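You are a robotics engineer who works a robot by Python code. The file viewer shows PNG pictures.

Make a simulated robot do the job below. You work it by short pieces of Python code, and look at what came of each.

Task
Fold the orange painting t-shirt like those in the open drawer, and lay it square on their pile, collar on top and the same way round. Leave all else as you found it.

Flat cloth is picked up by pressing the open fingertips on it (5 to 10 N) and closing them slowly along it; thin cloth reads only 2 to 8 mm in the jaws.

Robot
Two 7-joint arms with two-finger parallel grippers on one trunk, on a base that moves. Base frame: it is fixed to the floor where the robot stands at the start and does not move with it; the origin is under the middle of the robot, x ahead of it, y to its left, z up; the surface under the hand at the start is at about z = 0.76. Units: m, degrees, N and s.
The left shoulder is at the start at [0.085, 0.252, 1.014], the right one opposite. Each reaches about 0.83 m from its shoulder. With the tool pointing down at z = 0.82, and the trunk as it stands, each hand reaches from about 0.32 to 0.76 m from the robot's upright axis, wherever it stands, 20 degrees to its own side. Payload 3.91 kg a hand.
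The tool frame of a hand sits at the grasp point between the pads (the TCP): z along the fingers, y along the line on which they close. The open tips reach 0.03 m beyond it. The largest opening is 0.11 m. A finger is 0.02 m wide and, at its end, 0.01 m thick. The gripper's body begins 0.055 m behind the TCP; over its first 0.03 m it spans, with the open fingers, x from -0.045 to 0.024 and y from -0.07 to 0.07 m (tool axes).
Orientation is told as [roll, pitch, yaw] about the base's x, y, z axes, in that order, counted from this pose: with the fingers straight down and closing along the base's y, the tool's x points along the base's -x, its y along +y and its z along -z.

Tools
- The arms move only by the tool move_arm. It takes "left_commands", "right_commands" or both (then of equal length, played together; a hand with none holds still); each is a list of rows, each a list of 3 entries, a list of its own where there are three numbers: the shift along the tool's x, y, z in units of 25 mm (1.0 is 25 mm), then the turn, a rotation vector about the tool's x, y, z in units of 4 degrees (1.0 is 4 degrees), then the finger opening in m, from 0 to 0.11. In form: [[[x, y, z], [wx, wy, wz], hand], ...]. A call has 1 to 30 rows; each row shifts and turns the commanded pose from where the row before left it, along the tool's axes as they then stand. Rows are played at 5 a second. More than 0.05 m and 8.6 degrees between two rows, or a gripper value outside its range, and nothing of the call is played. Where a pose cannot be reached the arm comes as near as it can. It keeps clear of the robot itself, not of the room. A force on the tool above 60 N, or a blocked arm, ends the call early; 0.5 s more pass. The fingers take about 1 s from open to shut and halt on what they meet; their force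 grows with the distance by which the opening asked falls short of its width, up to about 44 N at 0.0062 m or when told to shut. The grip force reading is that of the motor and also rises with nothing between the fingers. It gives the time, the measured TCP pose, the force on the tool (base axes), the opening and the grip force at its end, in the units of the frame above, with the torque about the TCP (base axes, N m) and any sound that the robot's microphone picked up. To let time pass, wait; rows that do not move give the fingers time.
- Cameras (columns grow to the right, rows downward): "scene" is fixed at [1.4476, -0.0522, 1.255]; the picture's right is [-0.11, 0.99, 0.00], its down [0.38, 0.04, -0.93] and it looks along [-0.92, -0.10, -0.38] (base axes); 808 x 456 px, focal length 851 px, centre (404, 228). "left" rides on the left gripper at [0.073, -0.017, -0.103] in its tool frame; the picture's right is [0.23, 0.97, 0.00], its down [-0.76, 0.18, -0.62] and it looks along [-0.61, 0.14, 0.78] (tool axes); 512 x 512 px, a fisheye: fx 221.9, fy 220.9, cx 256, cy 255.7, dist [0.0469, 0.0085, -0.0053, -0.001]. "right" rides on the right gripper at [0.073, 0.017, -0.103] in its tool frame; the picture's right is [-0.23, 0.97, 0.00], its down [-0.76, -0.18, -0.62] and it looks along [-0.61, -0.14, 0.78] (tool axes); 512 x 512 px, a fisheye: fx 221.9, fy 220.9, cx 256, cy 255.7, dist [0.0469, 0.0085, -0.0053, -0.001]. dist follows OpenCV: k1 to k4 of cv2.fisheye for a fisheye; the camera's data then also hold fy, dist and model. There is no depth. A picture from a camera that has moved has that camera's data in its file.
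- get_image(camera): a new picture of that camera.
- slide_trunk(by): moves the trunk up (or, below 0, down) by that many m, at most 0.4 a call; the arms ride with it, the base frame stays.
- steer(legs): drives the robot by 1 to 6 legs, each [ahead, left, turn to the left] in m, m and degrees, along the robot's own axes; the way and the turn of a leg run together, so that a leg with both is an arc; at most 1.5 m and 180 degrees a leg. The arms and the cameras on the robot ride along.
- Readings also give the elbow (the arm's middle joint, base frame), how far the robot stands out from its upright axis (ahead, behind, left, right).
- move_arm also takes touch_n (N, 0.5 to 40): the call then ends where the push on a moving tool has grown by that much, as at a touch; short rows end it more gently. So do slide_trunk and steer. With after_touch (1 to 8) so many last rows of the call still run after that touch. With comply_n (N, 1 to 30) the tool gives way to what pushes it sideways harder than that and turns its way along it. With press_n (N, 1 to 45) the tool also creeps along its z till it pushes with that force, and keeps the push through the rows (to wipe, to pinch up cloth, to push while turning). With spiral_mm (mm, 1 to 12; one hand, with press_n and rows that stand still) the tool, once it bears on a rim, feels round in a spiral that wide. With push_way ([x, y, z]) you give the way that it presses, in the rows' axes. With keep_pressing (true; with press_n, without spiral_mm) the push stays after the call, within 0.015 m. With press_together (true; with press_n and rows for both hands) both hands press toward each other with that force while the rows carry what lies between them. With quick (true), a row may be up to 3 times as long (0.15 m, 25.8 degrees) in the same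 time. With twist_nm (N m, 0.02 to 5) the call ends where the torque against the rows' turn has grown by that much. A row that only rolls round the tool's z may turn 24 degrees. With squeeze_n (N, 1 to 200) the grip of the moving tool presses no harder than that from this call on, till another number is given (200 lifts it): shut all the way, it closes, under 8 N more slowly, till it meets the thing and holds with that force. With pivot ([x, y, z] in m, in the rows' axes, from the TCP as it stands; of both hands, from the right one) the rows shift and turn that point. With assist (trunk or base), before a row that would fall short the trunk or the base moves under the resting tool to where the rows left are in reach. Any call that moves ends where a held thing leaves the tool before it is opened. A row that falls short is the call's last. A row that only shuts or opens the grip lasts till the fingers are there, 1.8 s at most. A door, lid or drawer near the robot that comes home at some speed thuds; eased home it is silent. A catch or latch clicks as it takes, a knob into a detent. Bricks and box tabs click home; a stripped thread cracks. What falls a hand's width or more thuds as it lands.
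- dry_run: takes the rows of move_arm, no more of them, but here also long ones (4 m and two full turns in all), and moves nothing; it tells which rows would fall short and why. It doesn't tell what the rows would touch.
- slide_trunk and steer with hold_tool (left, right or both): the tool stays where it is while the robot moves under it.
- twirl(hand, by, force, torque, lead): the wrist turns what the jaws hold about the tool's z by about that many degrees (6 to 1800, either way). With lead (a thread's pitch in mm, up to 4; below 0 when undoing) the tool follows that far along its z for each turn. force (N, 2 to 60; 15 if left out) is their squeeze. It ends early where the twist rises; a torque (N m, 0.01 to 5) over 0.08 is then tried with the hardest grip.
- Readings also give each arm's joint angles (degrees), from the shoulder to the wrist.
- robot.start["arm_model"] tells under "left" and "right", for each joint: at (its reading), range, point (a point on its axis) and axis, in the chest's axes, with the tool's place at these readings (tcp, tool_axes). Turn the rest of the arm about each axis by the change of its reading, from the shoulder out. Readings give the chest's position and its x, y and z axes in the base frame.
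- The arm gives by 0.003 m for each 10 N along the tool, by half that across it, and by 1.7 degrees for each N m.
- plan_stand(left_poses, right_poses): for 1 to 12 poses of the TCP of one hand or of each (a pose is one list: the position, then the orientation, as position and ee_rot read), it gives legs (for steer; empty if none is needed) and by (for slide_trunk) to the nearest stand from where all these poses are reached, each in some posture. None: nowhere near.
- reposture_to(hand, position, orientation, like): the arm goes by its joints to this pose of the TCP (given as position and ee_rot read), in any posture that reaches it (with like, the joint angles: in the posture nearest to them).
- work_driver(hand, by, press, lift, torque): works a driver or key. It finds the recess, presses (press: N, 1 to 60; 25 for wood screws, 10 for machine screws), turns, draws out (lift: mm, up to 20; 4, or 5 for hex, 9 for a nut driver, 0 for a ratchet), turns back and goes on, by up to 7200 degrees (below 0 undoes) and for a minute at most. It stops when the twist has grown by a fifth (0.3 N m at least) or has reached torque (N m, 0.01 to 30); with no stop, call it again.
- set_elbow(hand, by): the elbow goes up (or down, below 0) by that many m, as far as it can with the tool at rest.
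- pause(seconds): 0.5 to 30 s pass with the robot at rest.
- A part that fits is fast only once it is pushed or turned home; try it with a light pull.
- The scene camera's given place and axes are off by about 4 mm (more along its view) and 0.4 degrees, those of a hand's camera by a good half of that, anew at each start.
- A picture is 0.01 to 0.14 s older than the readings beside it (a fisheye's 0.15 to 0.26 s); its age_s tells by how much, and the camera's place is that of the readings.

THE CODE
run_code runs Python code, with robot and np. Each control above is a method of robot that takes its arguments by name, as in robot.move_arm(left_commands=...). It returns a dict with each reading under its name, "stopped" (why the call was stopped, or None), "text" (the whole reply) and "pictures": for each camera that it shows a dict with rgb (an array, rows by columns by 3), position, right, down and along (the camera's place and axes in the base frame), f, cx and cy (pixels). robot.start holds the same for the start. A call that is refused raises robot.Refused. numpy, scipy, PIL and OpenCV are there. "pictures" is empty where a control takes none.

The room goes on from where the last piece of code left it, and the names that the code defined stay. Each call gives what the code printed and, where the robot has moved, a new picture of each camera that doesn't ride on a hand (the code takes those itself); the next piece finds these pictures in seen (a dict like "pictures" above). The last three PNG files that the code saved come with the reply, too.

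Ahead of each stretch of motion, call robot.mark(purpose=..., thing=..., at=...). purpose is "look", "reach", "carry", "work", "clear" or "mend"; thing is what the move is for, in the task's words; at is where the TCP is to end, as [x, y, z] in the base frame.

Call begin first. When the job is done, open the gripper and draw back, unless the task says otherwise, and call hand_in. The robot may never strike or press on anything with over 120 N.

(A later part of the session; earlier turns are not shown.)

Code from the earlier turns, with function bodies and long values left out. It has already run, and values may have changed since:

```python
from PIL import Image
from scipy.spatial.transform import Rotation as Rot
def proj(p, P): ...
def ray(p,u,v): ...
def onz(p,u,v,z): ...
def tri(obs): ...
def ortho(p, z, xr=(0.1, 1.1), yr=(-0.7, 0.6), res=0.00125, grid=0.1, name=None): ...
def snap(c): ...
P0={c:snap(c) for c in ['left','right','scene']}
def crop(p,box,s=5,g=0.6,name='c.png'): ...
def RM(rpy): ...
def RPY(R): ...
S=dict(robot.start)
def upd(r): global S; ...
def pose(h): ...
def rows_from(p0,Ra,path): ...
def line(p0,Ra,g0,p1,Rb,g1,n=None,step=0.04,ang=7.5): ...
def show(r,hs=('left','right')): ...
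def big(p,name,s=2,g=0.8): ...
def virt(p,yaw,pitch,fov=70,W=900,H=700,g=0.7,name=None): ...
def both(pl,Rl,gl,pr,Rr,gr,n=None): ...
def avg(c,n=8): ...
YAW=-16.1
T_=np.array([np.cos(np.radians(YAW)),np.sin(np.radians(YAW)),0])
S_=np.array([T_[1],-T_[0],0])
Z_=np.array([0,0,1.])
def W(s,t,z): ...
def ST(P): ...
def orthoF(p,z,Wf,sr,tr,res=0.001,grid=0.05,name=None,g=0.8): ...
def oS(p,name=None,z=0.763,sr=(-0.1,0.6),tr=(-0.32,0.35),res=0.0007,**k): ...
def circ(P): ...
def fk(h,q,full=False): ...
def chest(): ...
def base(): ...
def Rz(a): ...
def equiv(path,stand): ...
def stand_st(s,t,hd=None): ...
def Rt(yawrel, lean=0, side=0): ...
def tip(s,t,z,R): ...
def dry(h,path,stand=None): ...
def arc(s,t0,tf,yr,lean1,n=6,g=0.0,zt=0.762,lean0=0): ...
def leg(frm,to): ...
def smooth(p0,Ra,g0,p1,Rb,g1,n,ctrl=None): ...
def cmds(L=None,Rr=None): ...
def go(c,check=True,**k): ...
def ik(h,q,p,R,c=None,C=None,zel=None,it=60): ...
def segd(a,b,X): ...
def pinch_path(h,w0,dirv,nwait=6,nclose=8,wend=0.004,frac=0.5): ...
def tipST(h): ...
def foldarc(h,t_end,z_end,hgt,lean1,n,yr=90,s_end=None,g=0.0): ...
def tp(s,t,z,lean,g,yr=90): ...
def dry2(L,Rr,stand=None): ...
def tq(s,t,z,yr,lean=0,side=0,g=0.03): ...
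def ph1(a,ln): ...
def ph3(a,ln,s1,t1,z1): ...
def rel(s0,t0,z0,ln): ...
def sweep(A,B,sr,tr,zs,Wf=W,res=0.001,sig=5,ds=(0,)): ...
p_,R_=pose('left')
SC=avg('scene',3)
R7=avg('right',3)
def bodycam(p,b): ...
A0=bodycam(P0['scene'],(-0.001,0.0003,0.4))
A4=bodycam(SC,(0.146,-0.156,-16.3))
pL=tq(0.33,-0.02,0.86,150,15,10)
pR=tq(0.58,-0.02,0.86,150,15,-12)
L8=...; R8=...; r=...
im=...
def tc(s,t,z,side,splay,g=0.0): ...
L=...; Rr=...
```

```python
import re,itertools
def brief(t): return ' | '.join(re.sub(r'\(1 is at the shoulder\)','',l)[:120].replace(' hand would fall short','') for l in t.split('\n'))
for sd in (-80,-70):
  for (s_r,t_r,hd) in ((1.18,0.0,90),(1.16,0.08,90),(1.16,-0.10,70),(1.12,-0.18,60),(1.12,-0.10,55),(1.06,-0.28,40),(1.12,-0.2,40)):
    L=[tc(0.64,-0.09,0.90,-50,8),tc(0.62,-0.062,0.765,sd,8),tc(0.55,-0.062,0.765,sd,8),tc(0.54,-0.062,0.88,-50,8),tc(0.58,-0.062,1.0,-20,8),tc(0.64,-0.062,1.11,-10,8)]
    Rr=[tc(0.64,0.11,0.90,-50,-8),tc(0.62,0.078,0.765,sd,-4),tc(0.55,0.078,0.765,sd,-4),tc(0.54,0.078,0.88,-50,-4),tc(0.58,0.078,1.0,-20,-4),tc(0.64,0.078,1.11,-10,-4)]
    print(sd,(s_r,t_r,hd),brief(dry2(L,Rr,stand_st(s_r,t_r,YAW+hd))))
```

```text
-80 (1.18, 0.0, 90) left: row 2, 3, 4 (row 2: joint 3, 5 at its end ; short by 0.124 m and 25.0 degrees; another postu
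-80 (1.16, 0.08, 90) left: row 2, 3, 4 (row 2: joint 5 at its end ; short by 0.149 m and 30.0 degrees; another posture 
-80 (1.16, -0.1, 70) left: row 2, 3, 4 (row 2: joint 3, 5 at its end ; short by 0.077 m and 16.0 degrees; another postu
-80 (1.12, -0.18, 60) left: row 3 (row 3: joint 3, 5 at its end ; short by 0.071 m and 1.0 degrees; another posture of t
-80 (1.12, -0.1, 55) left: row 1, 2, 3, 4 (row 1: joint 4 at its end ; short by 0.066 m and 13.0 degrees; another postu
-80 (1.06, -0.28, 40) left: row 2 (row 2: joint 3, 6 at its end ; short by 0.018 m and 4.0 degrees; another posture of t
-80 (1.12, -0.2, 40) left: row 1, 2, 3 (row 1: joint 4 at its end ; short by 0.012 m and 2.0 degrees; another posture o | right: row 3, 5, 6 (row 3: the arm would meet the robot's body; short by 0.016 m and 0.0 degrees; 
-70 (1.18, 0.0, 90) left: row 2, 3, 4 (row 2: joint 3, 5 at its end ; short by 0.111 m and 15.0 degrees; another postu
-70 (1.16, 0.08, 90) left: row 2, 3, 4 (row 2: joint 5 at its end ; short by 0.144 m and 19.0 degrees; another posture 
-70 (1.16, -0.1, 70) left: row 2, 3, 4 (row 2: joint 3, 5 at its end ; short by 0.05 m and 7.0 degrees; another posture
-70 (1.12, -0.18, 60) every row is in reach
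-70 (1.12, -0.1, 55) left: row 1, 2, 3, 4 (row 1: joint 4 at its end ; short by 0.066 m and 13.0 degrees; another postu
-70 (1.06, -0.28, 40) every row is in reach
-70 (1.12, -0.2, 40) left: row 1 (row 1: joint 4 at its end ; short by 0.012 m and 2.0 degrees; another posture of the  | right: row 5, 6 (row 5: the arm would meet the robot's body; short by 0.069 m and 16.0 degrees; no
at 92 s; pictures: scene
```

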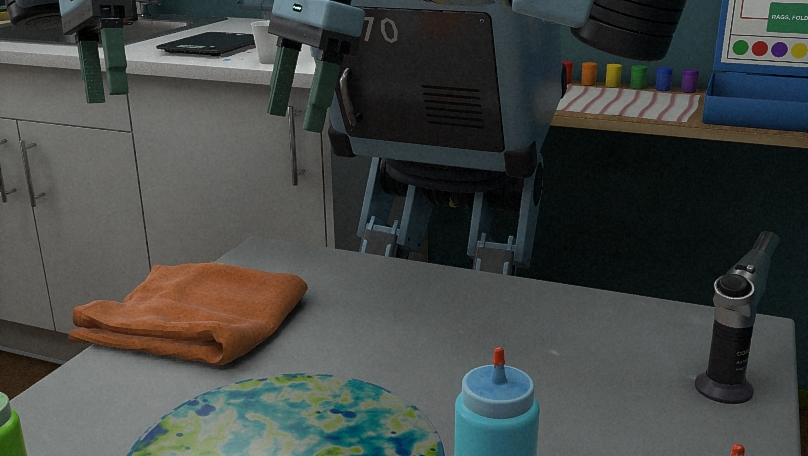

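```python
def chest_at(stand):
    b=base(); c,C=chest(); Rr=Rz(stand[2]-b[2]); return Rr@(c-np.array([b[0],b[1],0]))+np.array([stand[0],stand[1],0]),Rr@C
def track(h,path,stand,zels=None):
    c,C=chest_at(stand); q=S[h+'_joint angles']; out=[]
    b=base(); Rr=Rz(stand[2]-b[2]); p0,Ra=pose(h); p0=Rr@(p0-np.array([b[0],b[1],0]))+np.array([stand[0],stand[1],0]); Ra=Rr@Ra
    for i,(p,R,g) in enumerate(path):
        for pp,RR,_ in line(p0,Ra,0,p,R,0,6): q,e,P=ik(h,q,pp,RR,c,C,it=12)
        if zels and zels[i]: q,e,P=ik(h,q,p,R,c,C,zel=zels[i])
        p0,Ra=p,R; out.append((q.round(0),round(e,3),ST(P[3]).round(2)))
    return out
for (s_r,t_r,hd) in ((1.12,-0.18,60),(1.06,-0.28,40),(1.10,-0.25,50)):
  sd=-74
  L=[tc(0.64,-0.09,0.90,-50,8),tc(0.62,-0.062,0.765,sd,8),tc(0.55,-0.062,0.765,sd,8),tc(0.54,-0.062,0.88,-50,8),tc(0.64,-0.062,1.11,-10,8)]
  Rr=[tc(0.64,0.11,0.90,-50,-8),tc(0.62,0.078,0.765,sd,-4),tc(0.55,0.078,0.765,sd,-4),tc(0.54,0.078,0.88,-50,-4),tc(0.64,0.078,1.11,-10,-4)]
  st=stand_st(s_r,t_r,YAW+hd); print((s_r,t_r,hd),brief(dry2(L,Rr,st)))
  for o in track('left',L,st): print('  L',*o)
  for o in track('right',Rr,st): print('  R',*o)
```

```text
(1.12, -0.18, 60) every row is in reach
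  L [ 109.   30. -114.  133. -152.  105.   43.] 0.0 [ 0.62 -0.34  1.14]
  L [  98.    3. -144.  100. -164.  108.   66.] 0.0 [ 0.67 -0.21  1.06]
  L [ 102.    6. -147.   94. -164.   97.   66.] 0.001 [ 0.66 -0.22  1.09]
  L [ 128.   22. -137.  115. -144.   75.   51.] 0.0 [ 0.62 -0.3   1.23]
  L [ 152.   36. -110.  111.  -71.   77.    9.] 0.0 [ 0.66 -0.4   1.34]
  R [ 69.  27. -60. 109.  32. -61. -55.] 0.0 [1.06 0.3  0.97]
  R [ 40.  13. -50.  87. -20. -19. -45.] 0.0 [1.13 0.17 0.86]
  R [ 50.   5. -51.  70. -19. -14. -45.] 0.0 [1.06 0.16 0.88]
  R [ 78.  11. -67.  84.  28. -55. -53.] 0.0 [0.98 0.24 0.99]
  R [ 110.    3.  -56.   75.   74. -111.  -54.] 0.0 [0.91 0.23 1.17]
(1.06, -0.28, 40) every row is in reach
  L [ 112.   26. -118.  134. -135.  115.   67.] 0.003 [ 0.54 -0.24  1.15]
  L [  98.    1. -144.   99. -143.  115.   79.] 0.001 [ 0.64 -0.15  1.06]
  L [ 102.    8. -147.   97. -148.  107.   76.] 0.0 [ 0.61 -0.17  1.08]
  L [ 127.   27. -137.  122. -136.   90.   63.] 0.0 [ 0.54 -0.25  1.22]
  L [ 151.   43. -106.  120.  -74.   85.   32.] 0.0 [ 0.54 -0.37  1.33]
  R [ 74.  17. -61.  93.  52. -54. -83.] 0.0 [1.11 0.18 0.98]
  R [ 55.  12. -65.  74.  37.  -7. -92.] 0.0 [1.13 0.1  0.9 ]
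  R [ 67.   1. -77.  53.  44.   2. -87.] 0.0 [1.05 0.09 0.94]
  R [ 78.  -1. -64.  70.  44. -49. -82.] 0.0 [1.01 0.12 0.99]
  R [ 114.   -8.  -58.   59.   75. -107.  -77.] 0.0 [0.95 0.13 1.19]
(1.1, -0.25, 50) every row is in reach
  L [ 108.   28. -113.  130. -145.  111.   51.] 0.0 [ 0.58 -0.31  1.14]
  L [  93.    8. -135.   96. -164.  113.   61.] 0.0 [ 0.65 -0.23  1.04]
  L [  98.   12. -138.   92. -164.  103.   61.] 0.0 [ 0.63 -0.24  1.06]
  L [ 119.   29. -125.  115. -144.   88.   47.] 0.0 [ 0.58 -0.32  1.19]
  L [139.  39. -94. 111. -79.  90.  21.] 0.0 [ 0.59 -0.39  1.29]
  R [ 72.  23. -59.  98.  45. -55. -72.] 0.0 [1.1  0.22 0.98]
  R [ 48.  13. -54.  78.  11. -11. -72.] 0.0 [1.13 0.12 0.88]
  R [ 59.   3. -59.  59.  14.  -5. -71.] 0.0 [1.06 0.11 0.91]
  R [ 80.   5. -65.  74.  38. -49. -69.] 0.0 [1.01 0.17 1.  ]
  R [ 114.   -1.  -60.   63.   76. -106.  -69.] 0.0 [0.95 0.17 1.19]
at 92 s; pictures: scene
```

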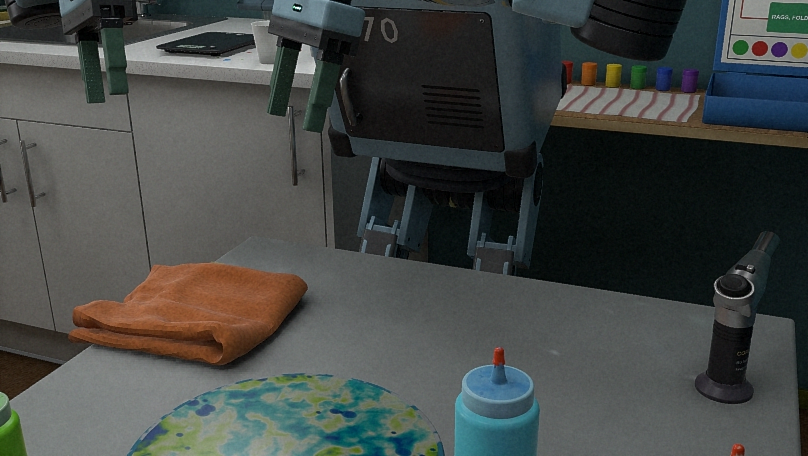

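```python
for (s_r,t_r,hd) in ((1.13,-0.17,60),(1.14,-0.10,70),(1.15,-0.03,80)):
  st=stand_st(s_r,t_r,YAW+hd); sd=-76
  L=[tc(0.64,-0.09,0.90,-50,8),tc(0.62,-0.062,0.765,sd,8),tc(0.55,-0.062,0.765,sd,8),tc(0.54,-0.062,0.88,-50,8),tc(0.64,-0.062,1.11,-10,8)]
  for z0 in (1.02,0.95):
    print((s_r,t_r,hd),z0)
    for o in track('left',L,st,[z0,None,None,None,None]): print('  L',*o)
```

```text
(1.13, -0.17, 60) 1.02
  L [  80.   37.  -85.  133. -164.  111.   16.] 0.017 [ 0.66 -0.39  1.02]
  L [  99.    3. -147.   99. -164.  108.   68.] 0.0 [ 0.68 -0.2   1.07]
  L [ 102.    7. -147.   93. -164.   97.   67.] 0.005 [ 0.67 -0.22  1.08]
  L [ 129.   23. -138.  115. -145.   74.   51.] 0.0 [ 0.63 -0.3   1.23]
  L [ 154.   37. -113.  111.  -70.   76.    6.] 0.0 [ 0.68 -0.4   1.35]
(1.13, -0.17, 60) 0.95
  L [  62.   34.  -66.  135. -164.  114.   -1.] 0.053 [ 0.71 -0.4   0.95]
  L [  99.    3. -147.   99. -164.  108.   68.] 0.0 [ 0.68 -0.2   1.07]
  L [ 102.    7. -147.   93. -164.   97.   67.] 0.005 [ 0.67 -0.22  1.08]
  L [ 129.   23. -138.  115. -145.   74.   51.] 0.0 [ 0.63 -0.3   1.23]
  L [ 154.   37. -113.  111.  -70.   76.    6.] 0.0 [ 0.68 -0.4   1.35]
(1.14, -0.1, 70) 1.02
  L [  79.   40.  -83.  134. -164.  102.    8.] 0.021 [ 0.72 -0.42  1.02]
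  L [ 102.    1. -147.  102. -164.  104.   70.] 0.019 [ 0.7  -0.19  1.08]
  L [ 104.    4. -147.   94. -164.   92.   68.] 0.019 [ 0.69 -0.21  1.1 ]
  L [ 132.   19. -143.  114. -148.   65.   51.] 0.0 [ 0.68 -0.29  1.25]
  L [ 161.   32. -123.  109.  -63.   67.   -7.] 0.0 [ 0.75 -0.39  1.38]
(1.14, -0.1, 70) 0.95
  L [  60.   36.  -63.  135. -164.  104.   -9.] 0.051 [ 0.77 -0.42  0.95]
  L [ 102.    1. -147.  102. -164.  104.   70.] 0.019 [ 0.7  -0.19  1.08]
  L [ 104.    4. -147.   94. -164.   92.   68.] 0.019 [ 0.69 -0.21  1.1 ]
  L [ 132.   19. -143.  114. -148.   65.   51.] 0.0 [ 0.68 -0.29  1.25]
  L [ 161.   32. -123.  109.  -63.   67.   -7.] 0.0 [ 0.75 -0.39  1.38]
(1.15, -0.03, 80) 1.02
  L [  77.   43.  -79.  133. -164.   90.   -1.] 0.018 [ 0.8  -0.43  1.02]
  L [ 105.   -1. -147.  103. -164.   97.   72.] 0.039 [ 0.74 -0.18  1.1 ]
  L [ 107.    1. -147.   93. -164.   85.   70.] 0.031 [ 0.73 -0.2   1.11]
  L [ 134.   15. -146.  110. -153.   55.   50.] 0.0 [ 0.73 -0.28  1.26]
  L [ 163.   27. -128.  105.  -55.   62.  -22.] 0.0 [ 0.82 -0.36  1.4 ]
(1.15, -0.03, 80) 0.95
  L [  58.   37.  -59.  133. -164.   93.  -18.] 0.039 [ 0.85 -0.41  0.95]
  L [ 105.   -1. -147.  103. -164.   97.   72.] 0.039 [ 0.74 -0.18  1.1 ]
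  L [ 107.    1. -147.   93. -164.   85.   70.] 0.031 [ 0.73 -0.2   1.11]
  L [ 134.   15. -146.  110. -153.   55.   50.] 0.0 [ 0.73 -0.28  1.26]
  L [ 163.   27. -128.  105.  -55.   62.  -22.] 0.0 [ 0.82 -0.36  1.4 ]
at 92 s; pictures: none, as the robot has not moved
```

```python
b0=base(); print(ST([b0[0],b0[1],0]))
w1=stand_st(0.42,-0.365); w2=stand_st(0.88,-0.355); w3=stand_st(1.11,-0.19,YAW+58)
legs=[leg(b0,w1),leg(w1,w2),leg(w2,w3)]; print(legs)
robot.mark(purpose='reach',thing='open end of the folded orange t-shirt',at=W(0.58,-0.062,0.775).tolist())
r=upd(robot.steer(legs=legs)); show(r); b0=base(); print(ST([b0[0],b0[1],0]),b0[2]-YAW, tipST('left'),tipST('right'))
print([l for l in r['text'].split('\n') if l.split(':')[0] not in robot.start])
L8=avg('left',3); R8=avg('right',3); big(L8,'l.png'); big(R8,'r.png')
```

```text
[ 0.33869652 -0.46522085  0.        ]
[[0.10036264615055761, -0.08112847722213534, 0.1999999999999993], [0.009999999999999913, -0.4599999999999999, 0.0], [0.03424979161904401, -0.2935294479032326, 58.00000000000001]]
t 100.2 stopped None
left [0.5099, -0.6657, 1.0461] [0.8, 17.6, -168.7] F [0.0, 0.3, -0.4] w 0.0701 gf 0.0 q [107.6, 21.8, -74.3, 114.9, -103.9, 95.0, 58.8] elb [0.24, -0.465, 1.15]
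right [0.6868, -0.8577, 1.0487] [-17.8, 6.9, -167.0] F [0.0, -0.3, -0.3] w 0.0702 gf 0.0 q [89.0, 58.6, -50.3, 126.4, 83.5, -94.6, -89.8] elb [0.7291, -1.2008, 1.1109]
base [0.1963, -0.9752, 42.5] trunk [-0.432, 0.082] chest [0.2257, -0.9499, 1.1799] out [0.5, 0.28, 0.41, 0.6]
[ 1.1114613  -0.18992449  0.        ] 58.6 [0.72333204 0.0337924  1.01750707] [0.85286477 0.24729151 1.020343  ]
[]
at 100 s; pictures: scene, l.png, r.png
```

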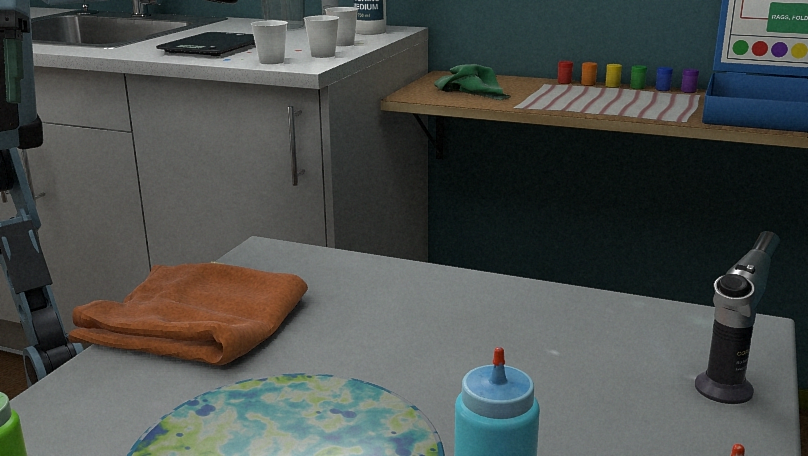

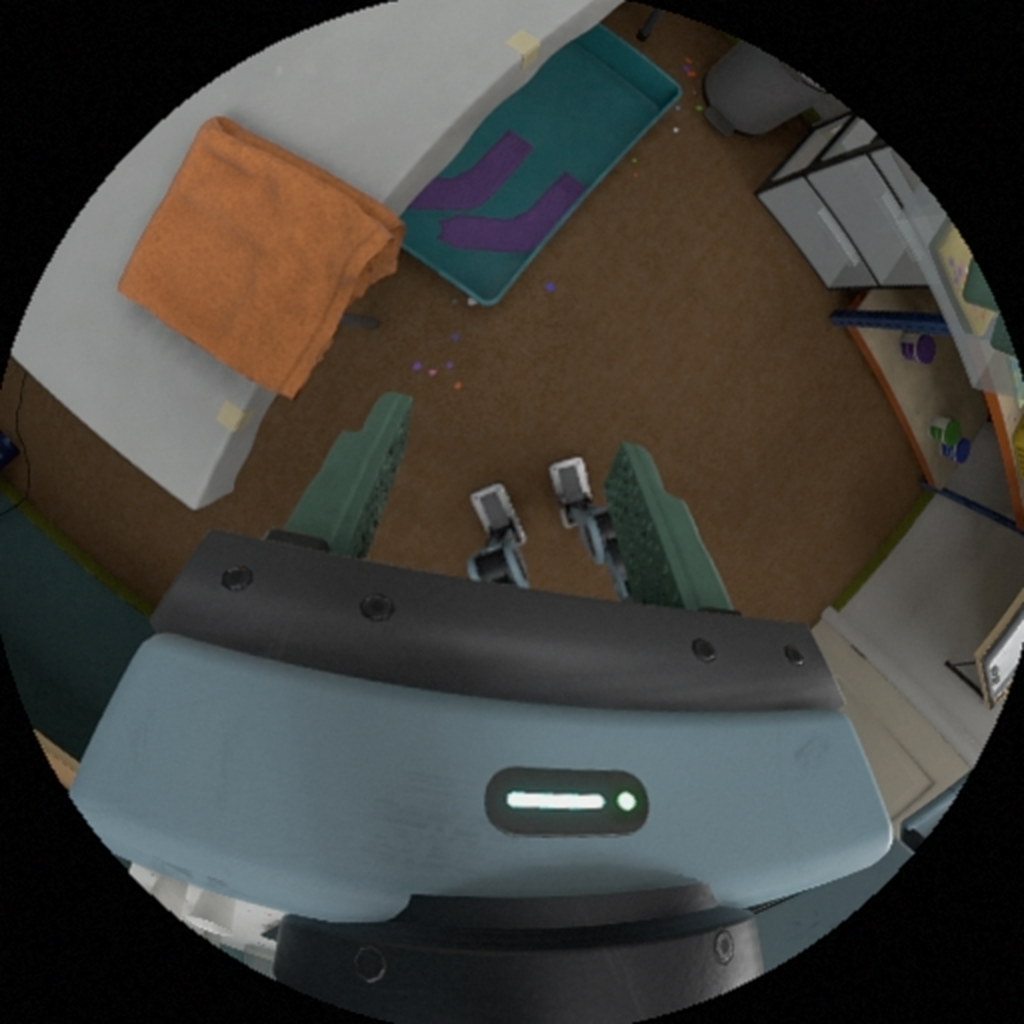

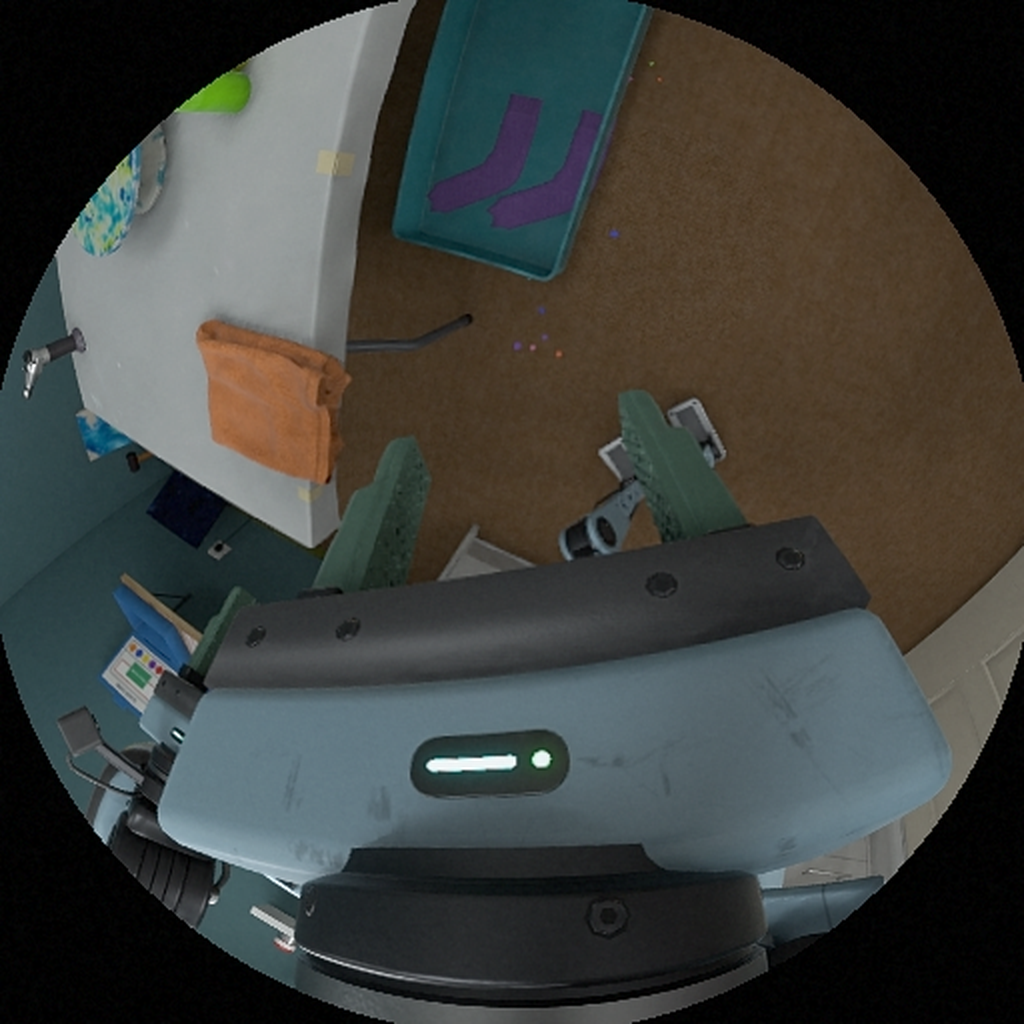

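```python
SD=-71
tL,tR=-0.060,0.075
pL=tc(0.618,tL,0.777,SD,8,0.11); pR=tc(0.618,tR,0.777,SD,-4,0.11)
for cl,cr in (((0.64,-0.05,0.93),(0.70,0.15,0.90)),((0.61,-0.06,0.92),(0.70,0.15,0.90)),((0.66,-0.02,0.90),(0.74,0.17,0.88))):
    L=smooth(*pose('left'),0.07,pL[0],pL[1],0.11,14,ctrl=W(*cl))
    Rr=smooth(*pose('right'),0.07,pR[0],pR[1],0.11,14,ctrl=W(*cr))
    LL=[tc(0.535,tL,0.775,SD,8),tc(0.55,tL,0.762,SD,8),tc(0.54,tL,0.88,-48,8),tc(0.58,tL,1.0,-20,8),tc(0.66,tL,1.11,-10,8)]
    RR=[tc(0.535,tR,0.775,SD,-4),tc(0.55,tR,0.762,SD,-4),tc(0.54,tR,0.88,-48,-4),tc(0.58,tR,1.0,-20,-4),tc(0.66,tR,1.11,-10,-4)]
    t=dry2(L+LL,Rr+RR); print(brief(t))
    if 'short' not in t: break
print([ST(p+0.03*R[:,2]).round(2).tolist() for p,R,g in L[6:]])
if 'short' not in t:
    robot.mark(purpose='reach',thing='open end of the folded orange t-shirt',at=pL[0].tolist())
    r=go(cmds(L,Rr))
    L9=avg('left',4); R9=avg('right',4); SC=avg('scene',4); big(L9,'l.png'); big(R9,'r.png'); crop(SC,(0,220,220,400),5,0.6,'c1.png')
```

```text
every row is in reach
[[0.64, -0.03, 0.9], [0.64, -0.04, 0.88], [0.63, -0.04, 0.87], [0.63, -0.05, 0.85], [0.62, -0.05, 0.83], [0.62, -0.06, 0.81], [0.62, -0.06, 0.8], [0.62, -0.06, 0.78]]
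t 103.9 stopped None
left [0.4464, -0.5634, 0.7862] [-71.0, 2.6, 156.4] F [-0.3, 1.0, -0.3] w 0.11 gf 0.0 q [98.7, 6.5, -139.2, 103.6, -163.8, 108.6, 62.8] elb [0.291, -0.525, 1.0672]
right [0.5818, -0.6022, 0.7877] [-71.1, -1.4, 167.8] F [0.9, -0.2, -0.3] w 0.11 gf 0.1 q [41.4, 14.2, -50.4, 90.8, -7.5, -24.3, -56.2] elb [0.5391, -1.086, 0.8669]
base [0.1965, -0.9754, 42.5] trunk [-0.432, 0.082] chest [0.2262, -0.9504, 1.18] out [0.58, 0.28, 0.34, 0.39]
left tip ST [ 0.6184 -0.0597  0.7764]
right tip ST [0.6179 0.0749 0.778 ]
["left joints allow a turn about the tool's z of: [240.0, -110.0]", "right joints allow a turn about the tool's z of: [110.0, -220.0]"]
at 104 s; pictures: scene, l.png, r.png, c1.png
```

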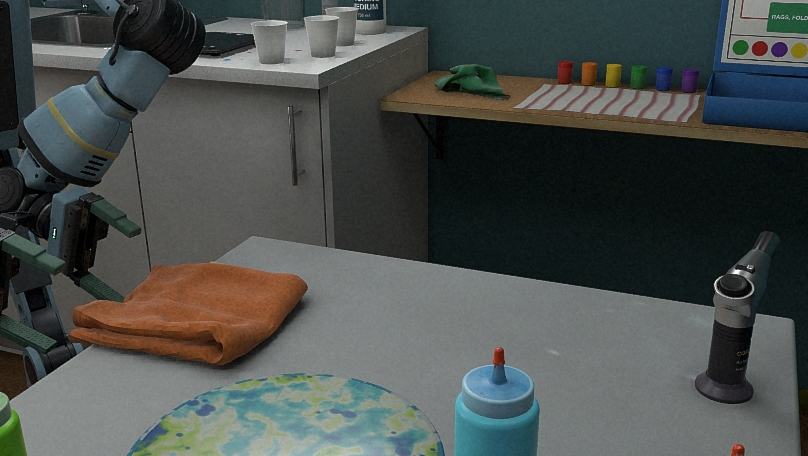

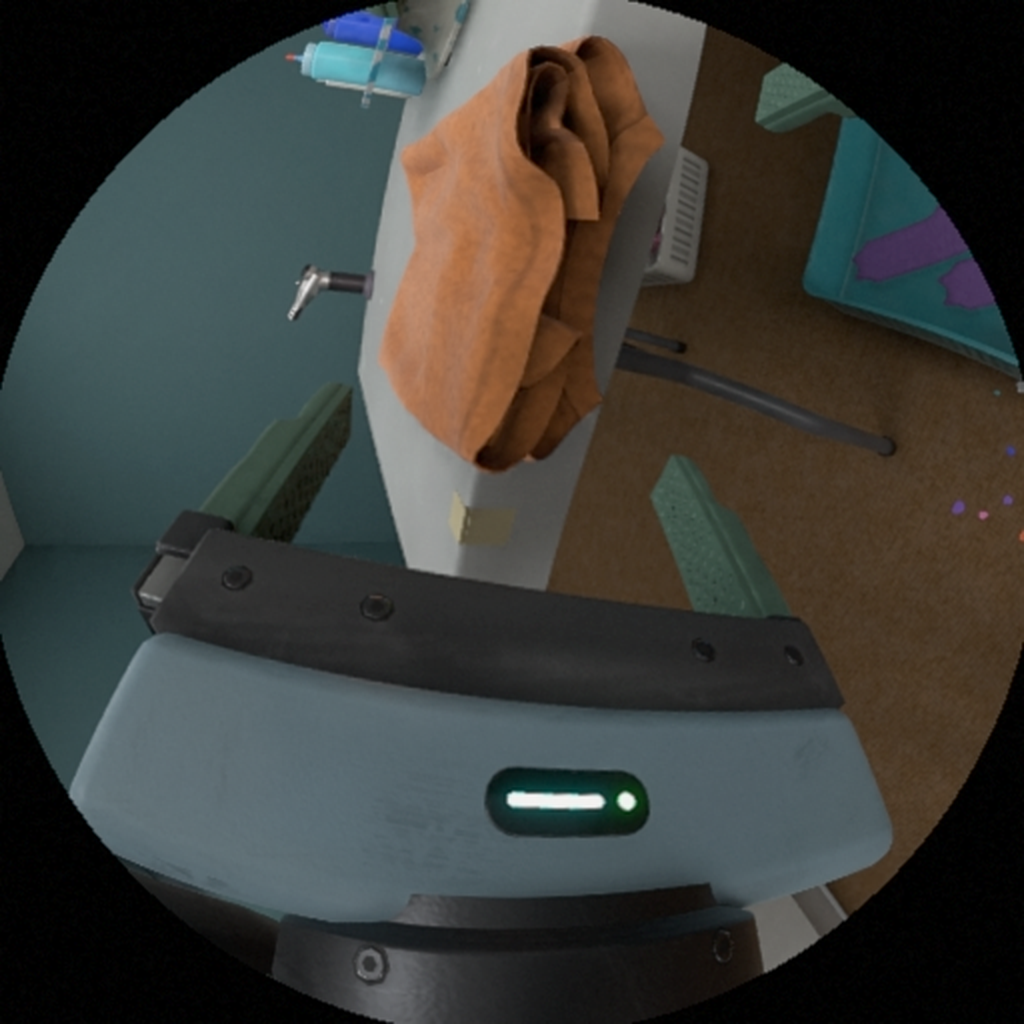

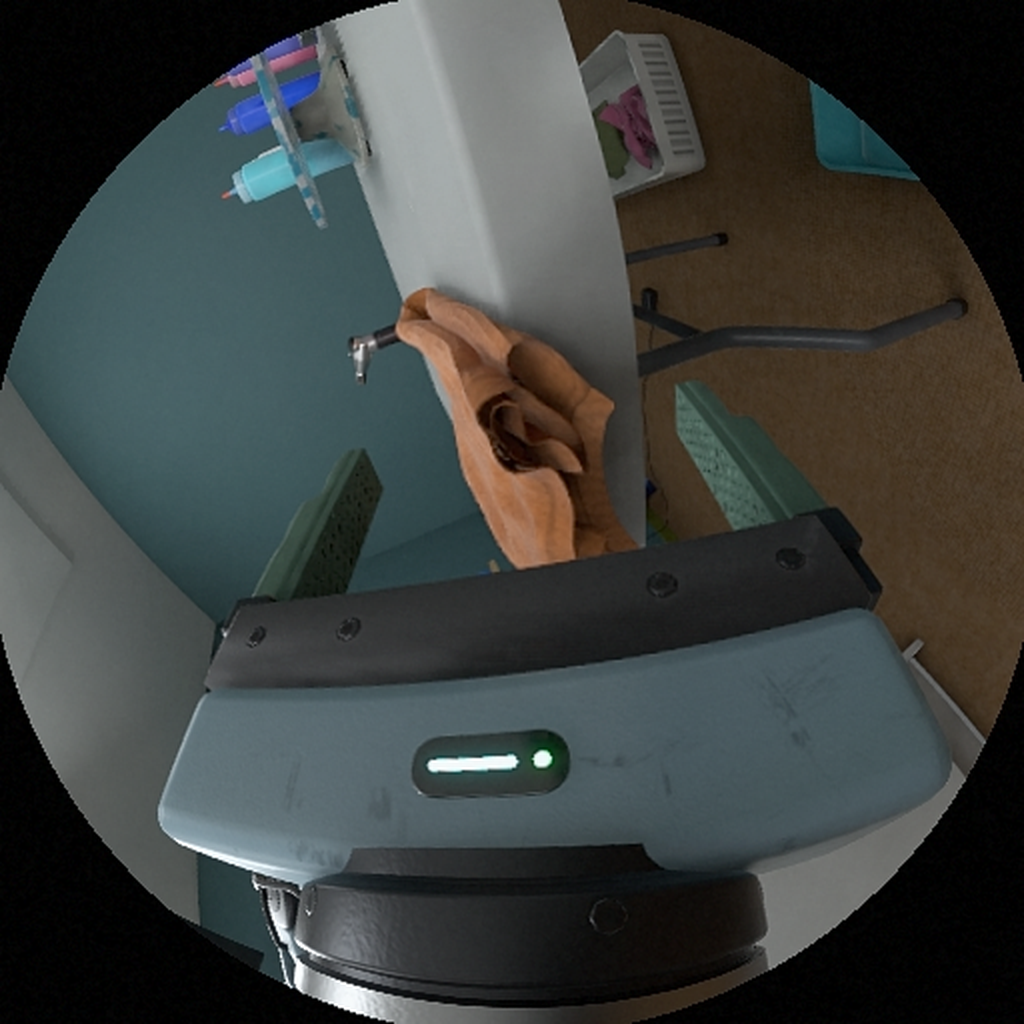

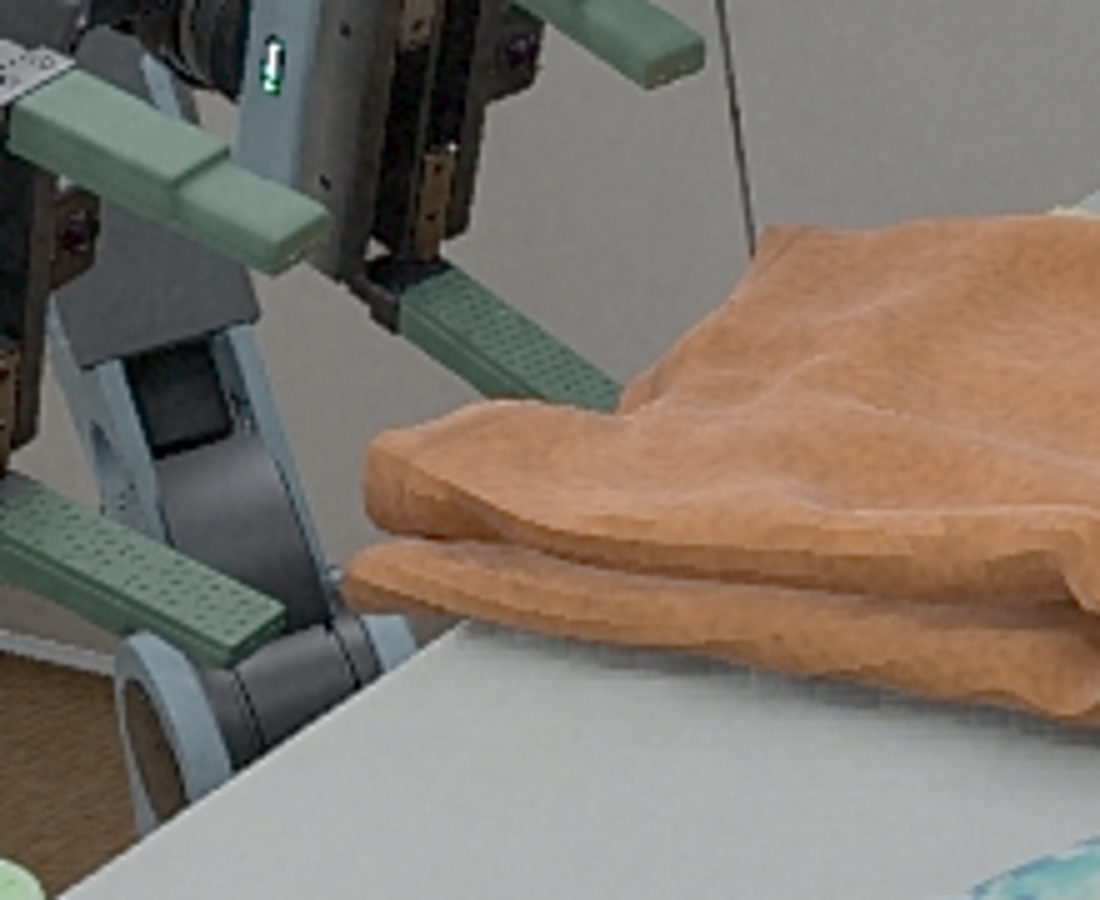

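```python
for nm,o in {'neckF':[(L9,663,138),(R9,614,405)],'shF':[(L9,597,37),(R9,512,346)],'hemflapF':[(L9,598,218),(R9,582,471)],'hemF':[(L9,537,47),(R9,490,397)],'hemN':[(L9,488,470),(L8,293,397)],'neckF2':[(L9,663,138),(R8,352,381)],'neckN':[(L9,601,401),(R8,343,445)]}.items():
    X,e=tri([(p,u/2,v/2) for p,u,v in o]); print(nm,ST(X).round(3),e)
def lineST(obsA,obsB):
    # a line along t: intersect the two sight planes in the s-z plane
    A=[];b=[]
    for p,u,v in obsA+obsB:
        d=ray(p,u/2,v/2); c=ST(p['position']); ds,dz=d@S_,d[2]; n=np.array([dz,-ds])/np.hypot(ds,dz); A.append(n); b.append(n@[c[0],c[2]])
    return np.linalg.lstsq(np.array(A),np.array(b),rcond=None)[0].round(4)
print('top edge R',lineST([(R9,470,180),(R9,500,280)],[(R8,316,280),(R8,326,200)]),'bottom R',lineST([(R9,610,190),(R9,633,320)],[(R8,352,280),(R8,360,200)]))
print('top edge L',lineST([(L9,462,560),(L9,475,490)],[(L8,208,490),(L8,400,180)]),'bottom L',lineST([(L9,550,580),(L9,575,490)],[(L8,245,462),(L8,412,200)]))
print('R edge at z .757',[ST(onz(R9,u/2,v/2,0.757)).round(3) for u,v in [(470,180),(500,280)]])
ortho_=np.hstack([oS(L8,z=0.758,sr=(0.44,0.64),tr=(-0.18,0.2),res=0.0005,grid=0.02),oS(R8,z=0.758,sr=(0.44,0.64),tr=(-0.18,0.2),res=0.0005,grid=0.02)]); Image.fromarray(ortho_).save('o1.png')
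```

```text
neckF [0.598 0.062 0.733] [0.0047 0.0047]
shF [0.585 0.095 0.765] [0.0037 0.0037]
hemflapF [0.585 0.024 0.746] [0.0032 0.0032]
hemF [0.587 0.08  0.783] [0.0073 0.0073]
hemN [ 0.588 -0.085  0.771] [0.0008 0.0008]
neckF2 [0.593 0.064 0.736] [0.0003 0.0003]
neckN [ 0.574 -0.054  0.715] [0.0007 0.0007]
top edge R [0.5322 0.7458] bottom R [0.5276 0.6743]
top edge L [0.5488 0.7576] bottom L [0.5518 0.6943]
R edge at z .757 [array([0.571, 0.157, 0.757]), array([0.576, 0.118, 0.757])]
at 104 s; pictures: o1.png
```

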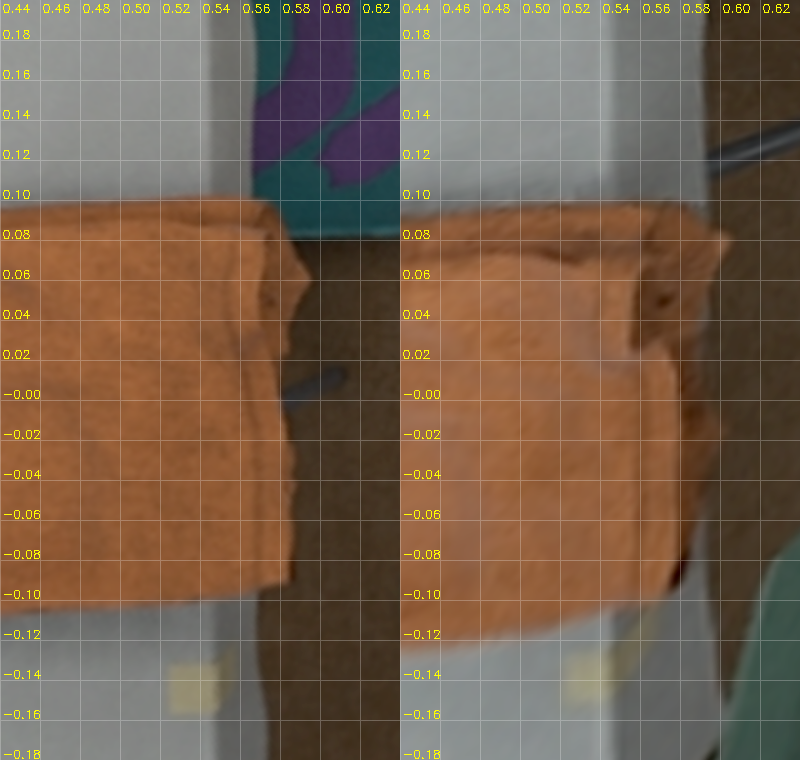

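```python
def ons(p,u,v,s):
    d=ray(p,u/2,v/2); c=ST(p['position']); k=(s-c[0])/(d@S_); return ST(p['position']+k*d).round(3)
for nm,p_,u,v,ss in [('shF',R9,512,346,(0.578,0.586)),('hemF edge',R9,490,397,(0.578,0.586)),('hemF top',R9,478,418,(0.578,0.586)),('neckF',R9,614,405,(0.585,0.595)),('bandF',R9,592,388,(0.58,0.59)),
                     ('hemN edge',L9,490,470,(0.58,0.588)),('hemN top',L9,474,457,(0.58,0.588)),('shN',L9,538,459,(0.572,0.582)),('neckN',L9,601,401,(0.575,0.59)),('bandN',L9,583,417,(0.575,0.585))]:
    print(nm,[ons(p_,u,v,s) for s in ss])
crop(L9,(200,130,320,250),8,0.6,'c1.png'); crop(R9,(215,150,325,280),8,0.6,'c2.png')
```

```text
shF [array([0.578, 0.091, 0.76 ]), array([0.586, 0.095, 0.762])]
hemF edge [array([0.578, 0.073, 0.774]), array([0.586, 0.077, 0.775])]
hemF top [array([0.578, 0.066, 0.781]), array([0.586, 0.07 , 0.783])]
neckF [array([0.585, 0.052, 0.721]), array([0.595, 0.058, 0.727])]
bandF [array([0.58 , 0.061, 0.729]), array([0.59 , 0.067, 0.733])]
hemN edge [array([ 0.58 , -0.091,  0.766]), array([ 0.588, -0.086,  0.77 ])]
hemN top [array([ 0.58 , -0.084,  0.775]), array([ 0.588, -0.081,  0.778])]
shN [array([ 0.572, -0.087,  0.739]), array([ 0.582, -0.083,  0.744])]
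neckN [array([ 0.575, -0.053,  0.715]), array([ 0.59 , -0.049,  0.726])]
bandN [array([ 0.575, -0.062,  0.723]), array([ 0.585, -0.059,  0.73 ])]
at 104 s; pictures: c1.png, c2.png
```

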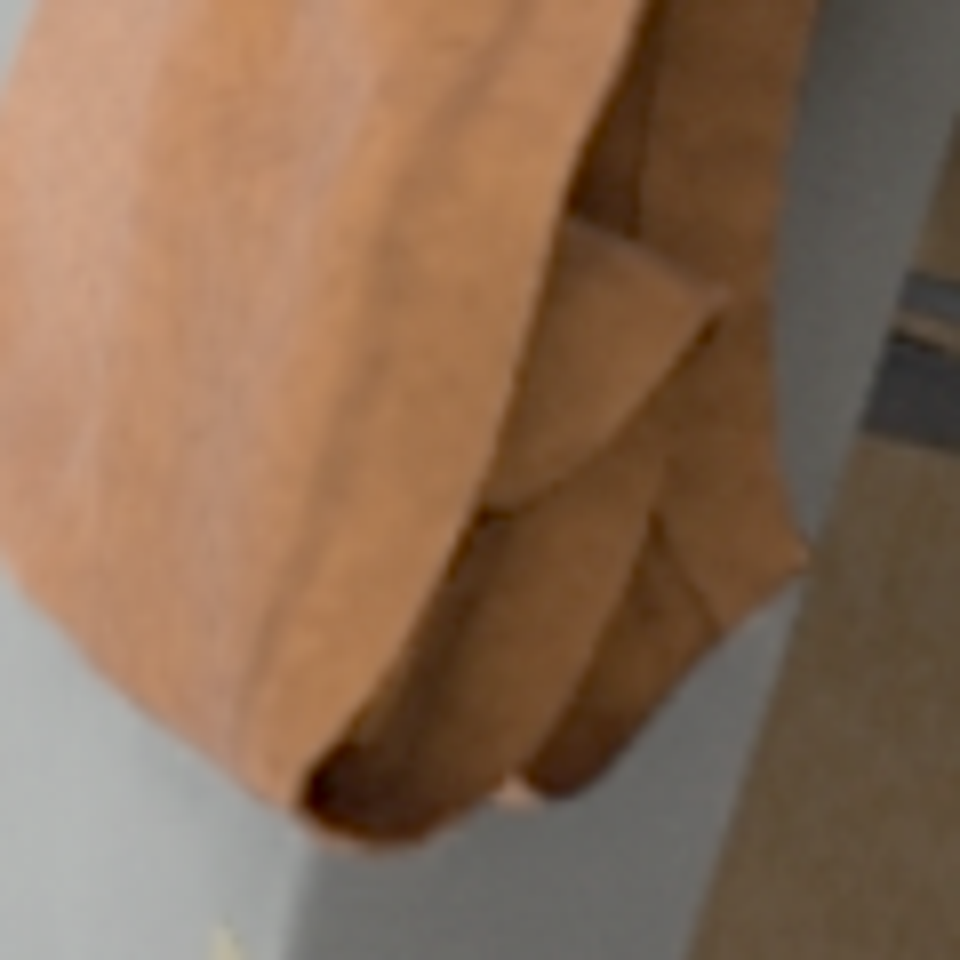

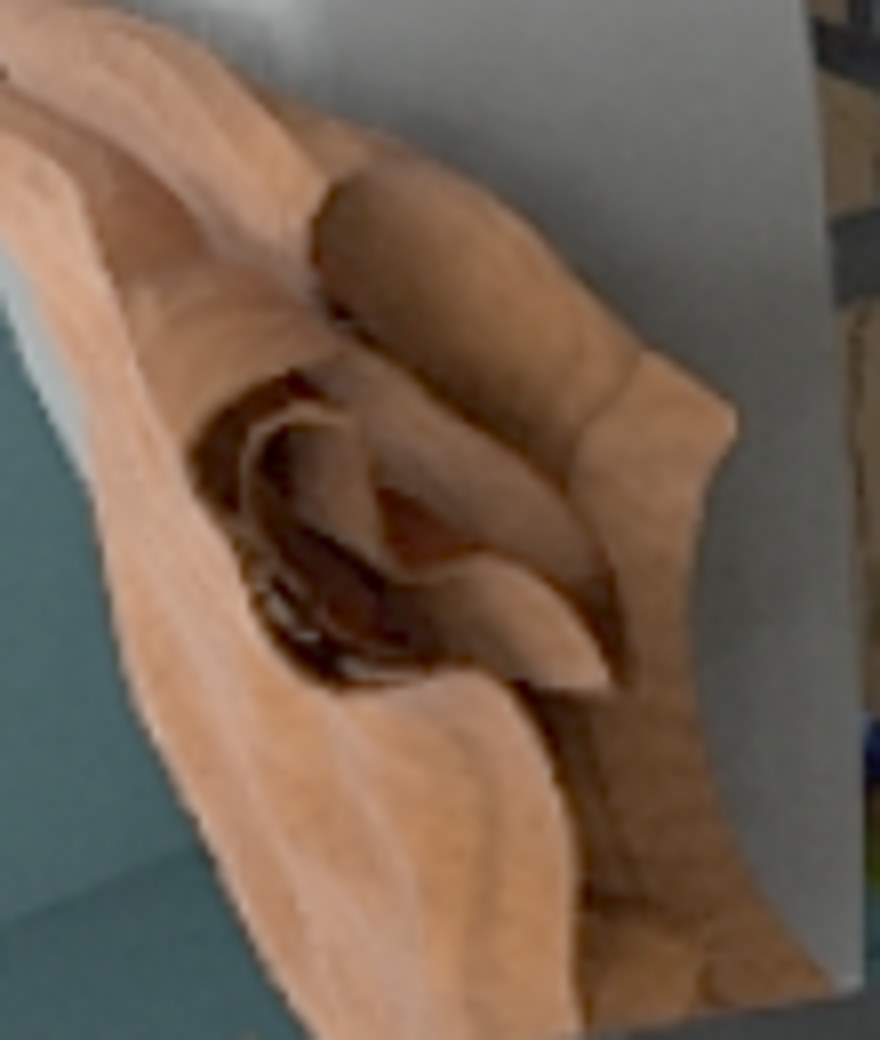

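```python
def jaw(s,t,z,w,splay,sd=None):
    sd=SD if sd is None else sd
    n=np.array([-np.cos(np.radians(sd)),0,-np.sin(np.radians(sd))])   # toward the upper finger, in (s,t,z)
    return tc(s+n[0]*w/2,t,z+n[2]*w/2,sd,splay,w)
tL,tR=-0.072,0.070
def ins(t,z,sp): return [jaw(0.630,t,z+0.012,0.11,sp),jaw(0.618,t,z+0.002,0.11,sp),jaw(0.598,t,z,0.11,sp),jaw(0.578,t,z,0.11,sp),jaw(0.564,t,z,0.11,sp),jaw(0.555,t,z,0.11,sp)]
L=ins(tL,0.703,8); Rr=ins(tR,0.700,-4)
print(ST(L[-1][0]+0.03*L[-1][1][:,2]), ST(L[-1][0]+0.03*L[-1][1][:,2]+0.055*L[-1][1][:,1]))
robot.mark(purpose='reach',thing='open end of the folded orange t-shirt',at=L[-1][0].tolist())
r=go(cmds(L,Rr),touch_n=4)
if r:
    L9=avg('left',3); R9=avg('right',3); SC=avg('scene',3); big(L9,'l.png'); big(R9,'r.png'); crop(SC,(0,220,220,400),5,0.6,'c1.png')
```

```text
[ 0.53709375 -0.072       0.75500352] [ 0.555 -0.072  0.703]
t 108.2 stopped None
left [0.458, -0.4812, 0.765] [-71.5, 2.3, 156.3] F [-0.5, 0.2, 0.2] w 0.11 gf 0.0 q [102.0, 9.1, -146.2, 94.4, -164.6, 94.6, 65.2] elb [0.2822, -0.5089, 1.0829]
right [0.5989, -0.5239, 0.7617] [-71.0, -1.5, 167.5] F [0.7, -0.2, -0.2] w 0.11 gf 0.0 q [50.9, 2.2, -50.3, 66.0, -8.8, -14.8, -55.5] elb [0.5298, -1.001, 0.8861]
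base [0.1965, -0.9753, 42.5] trunk [-0.432, 0.082] chest [0.2266, -0.9502, 1.1795] out [0.65, 0.28, 0.36, 0.32]
left tip ST [ 0.5361 -0.0713  0.7555]
right tip ST [0.5379 0.0697 0.7519]
["left joints allow a turn about the tool's z of: [230.0, -100.0]", "right joints allow a turn about the tool's z of: [110.0, -230.0]"]
at 108 s; pictures: scene, l.png, r.png, c1.png
```

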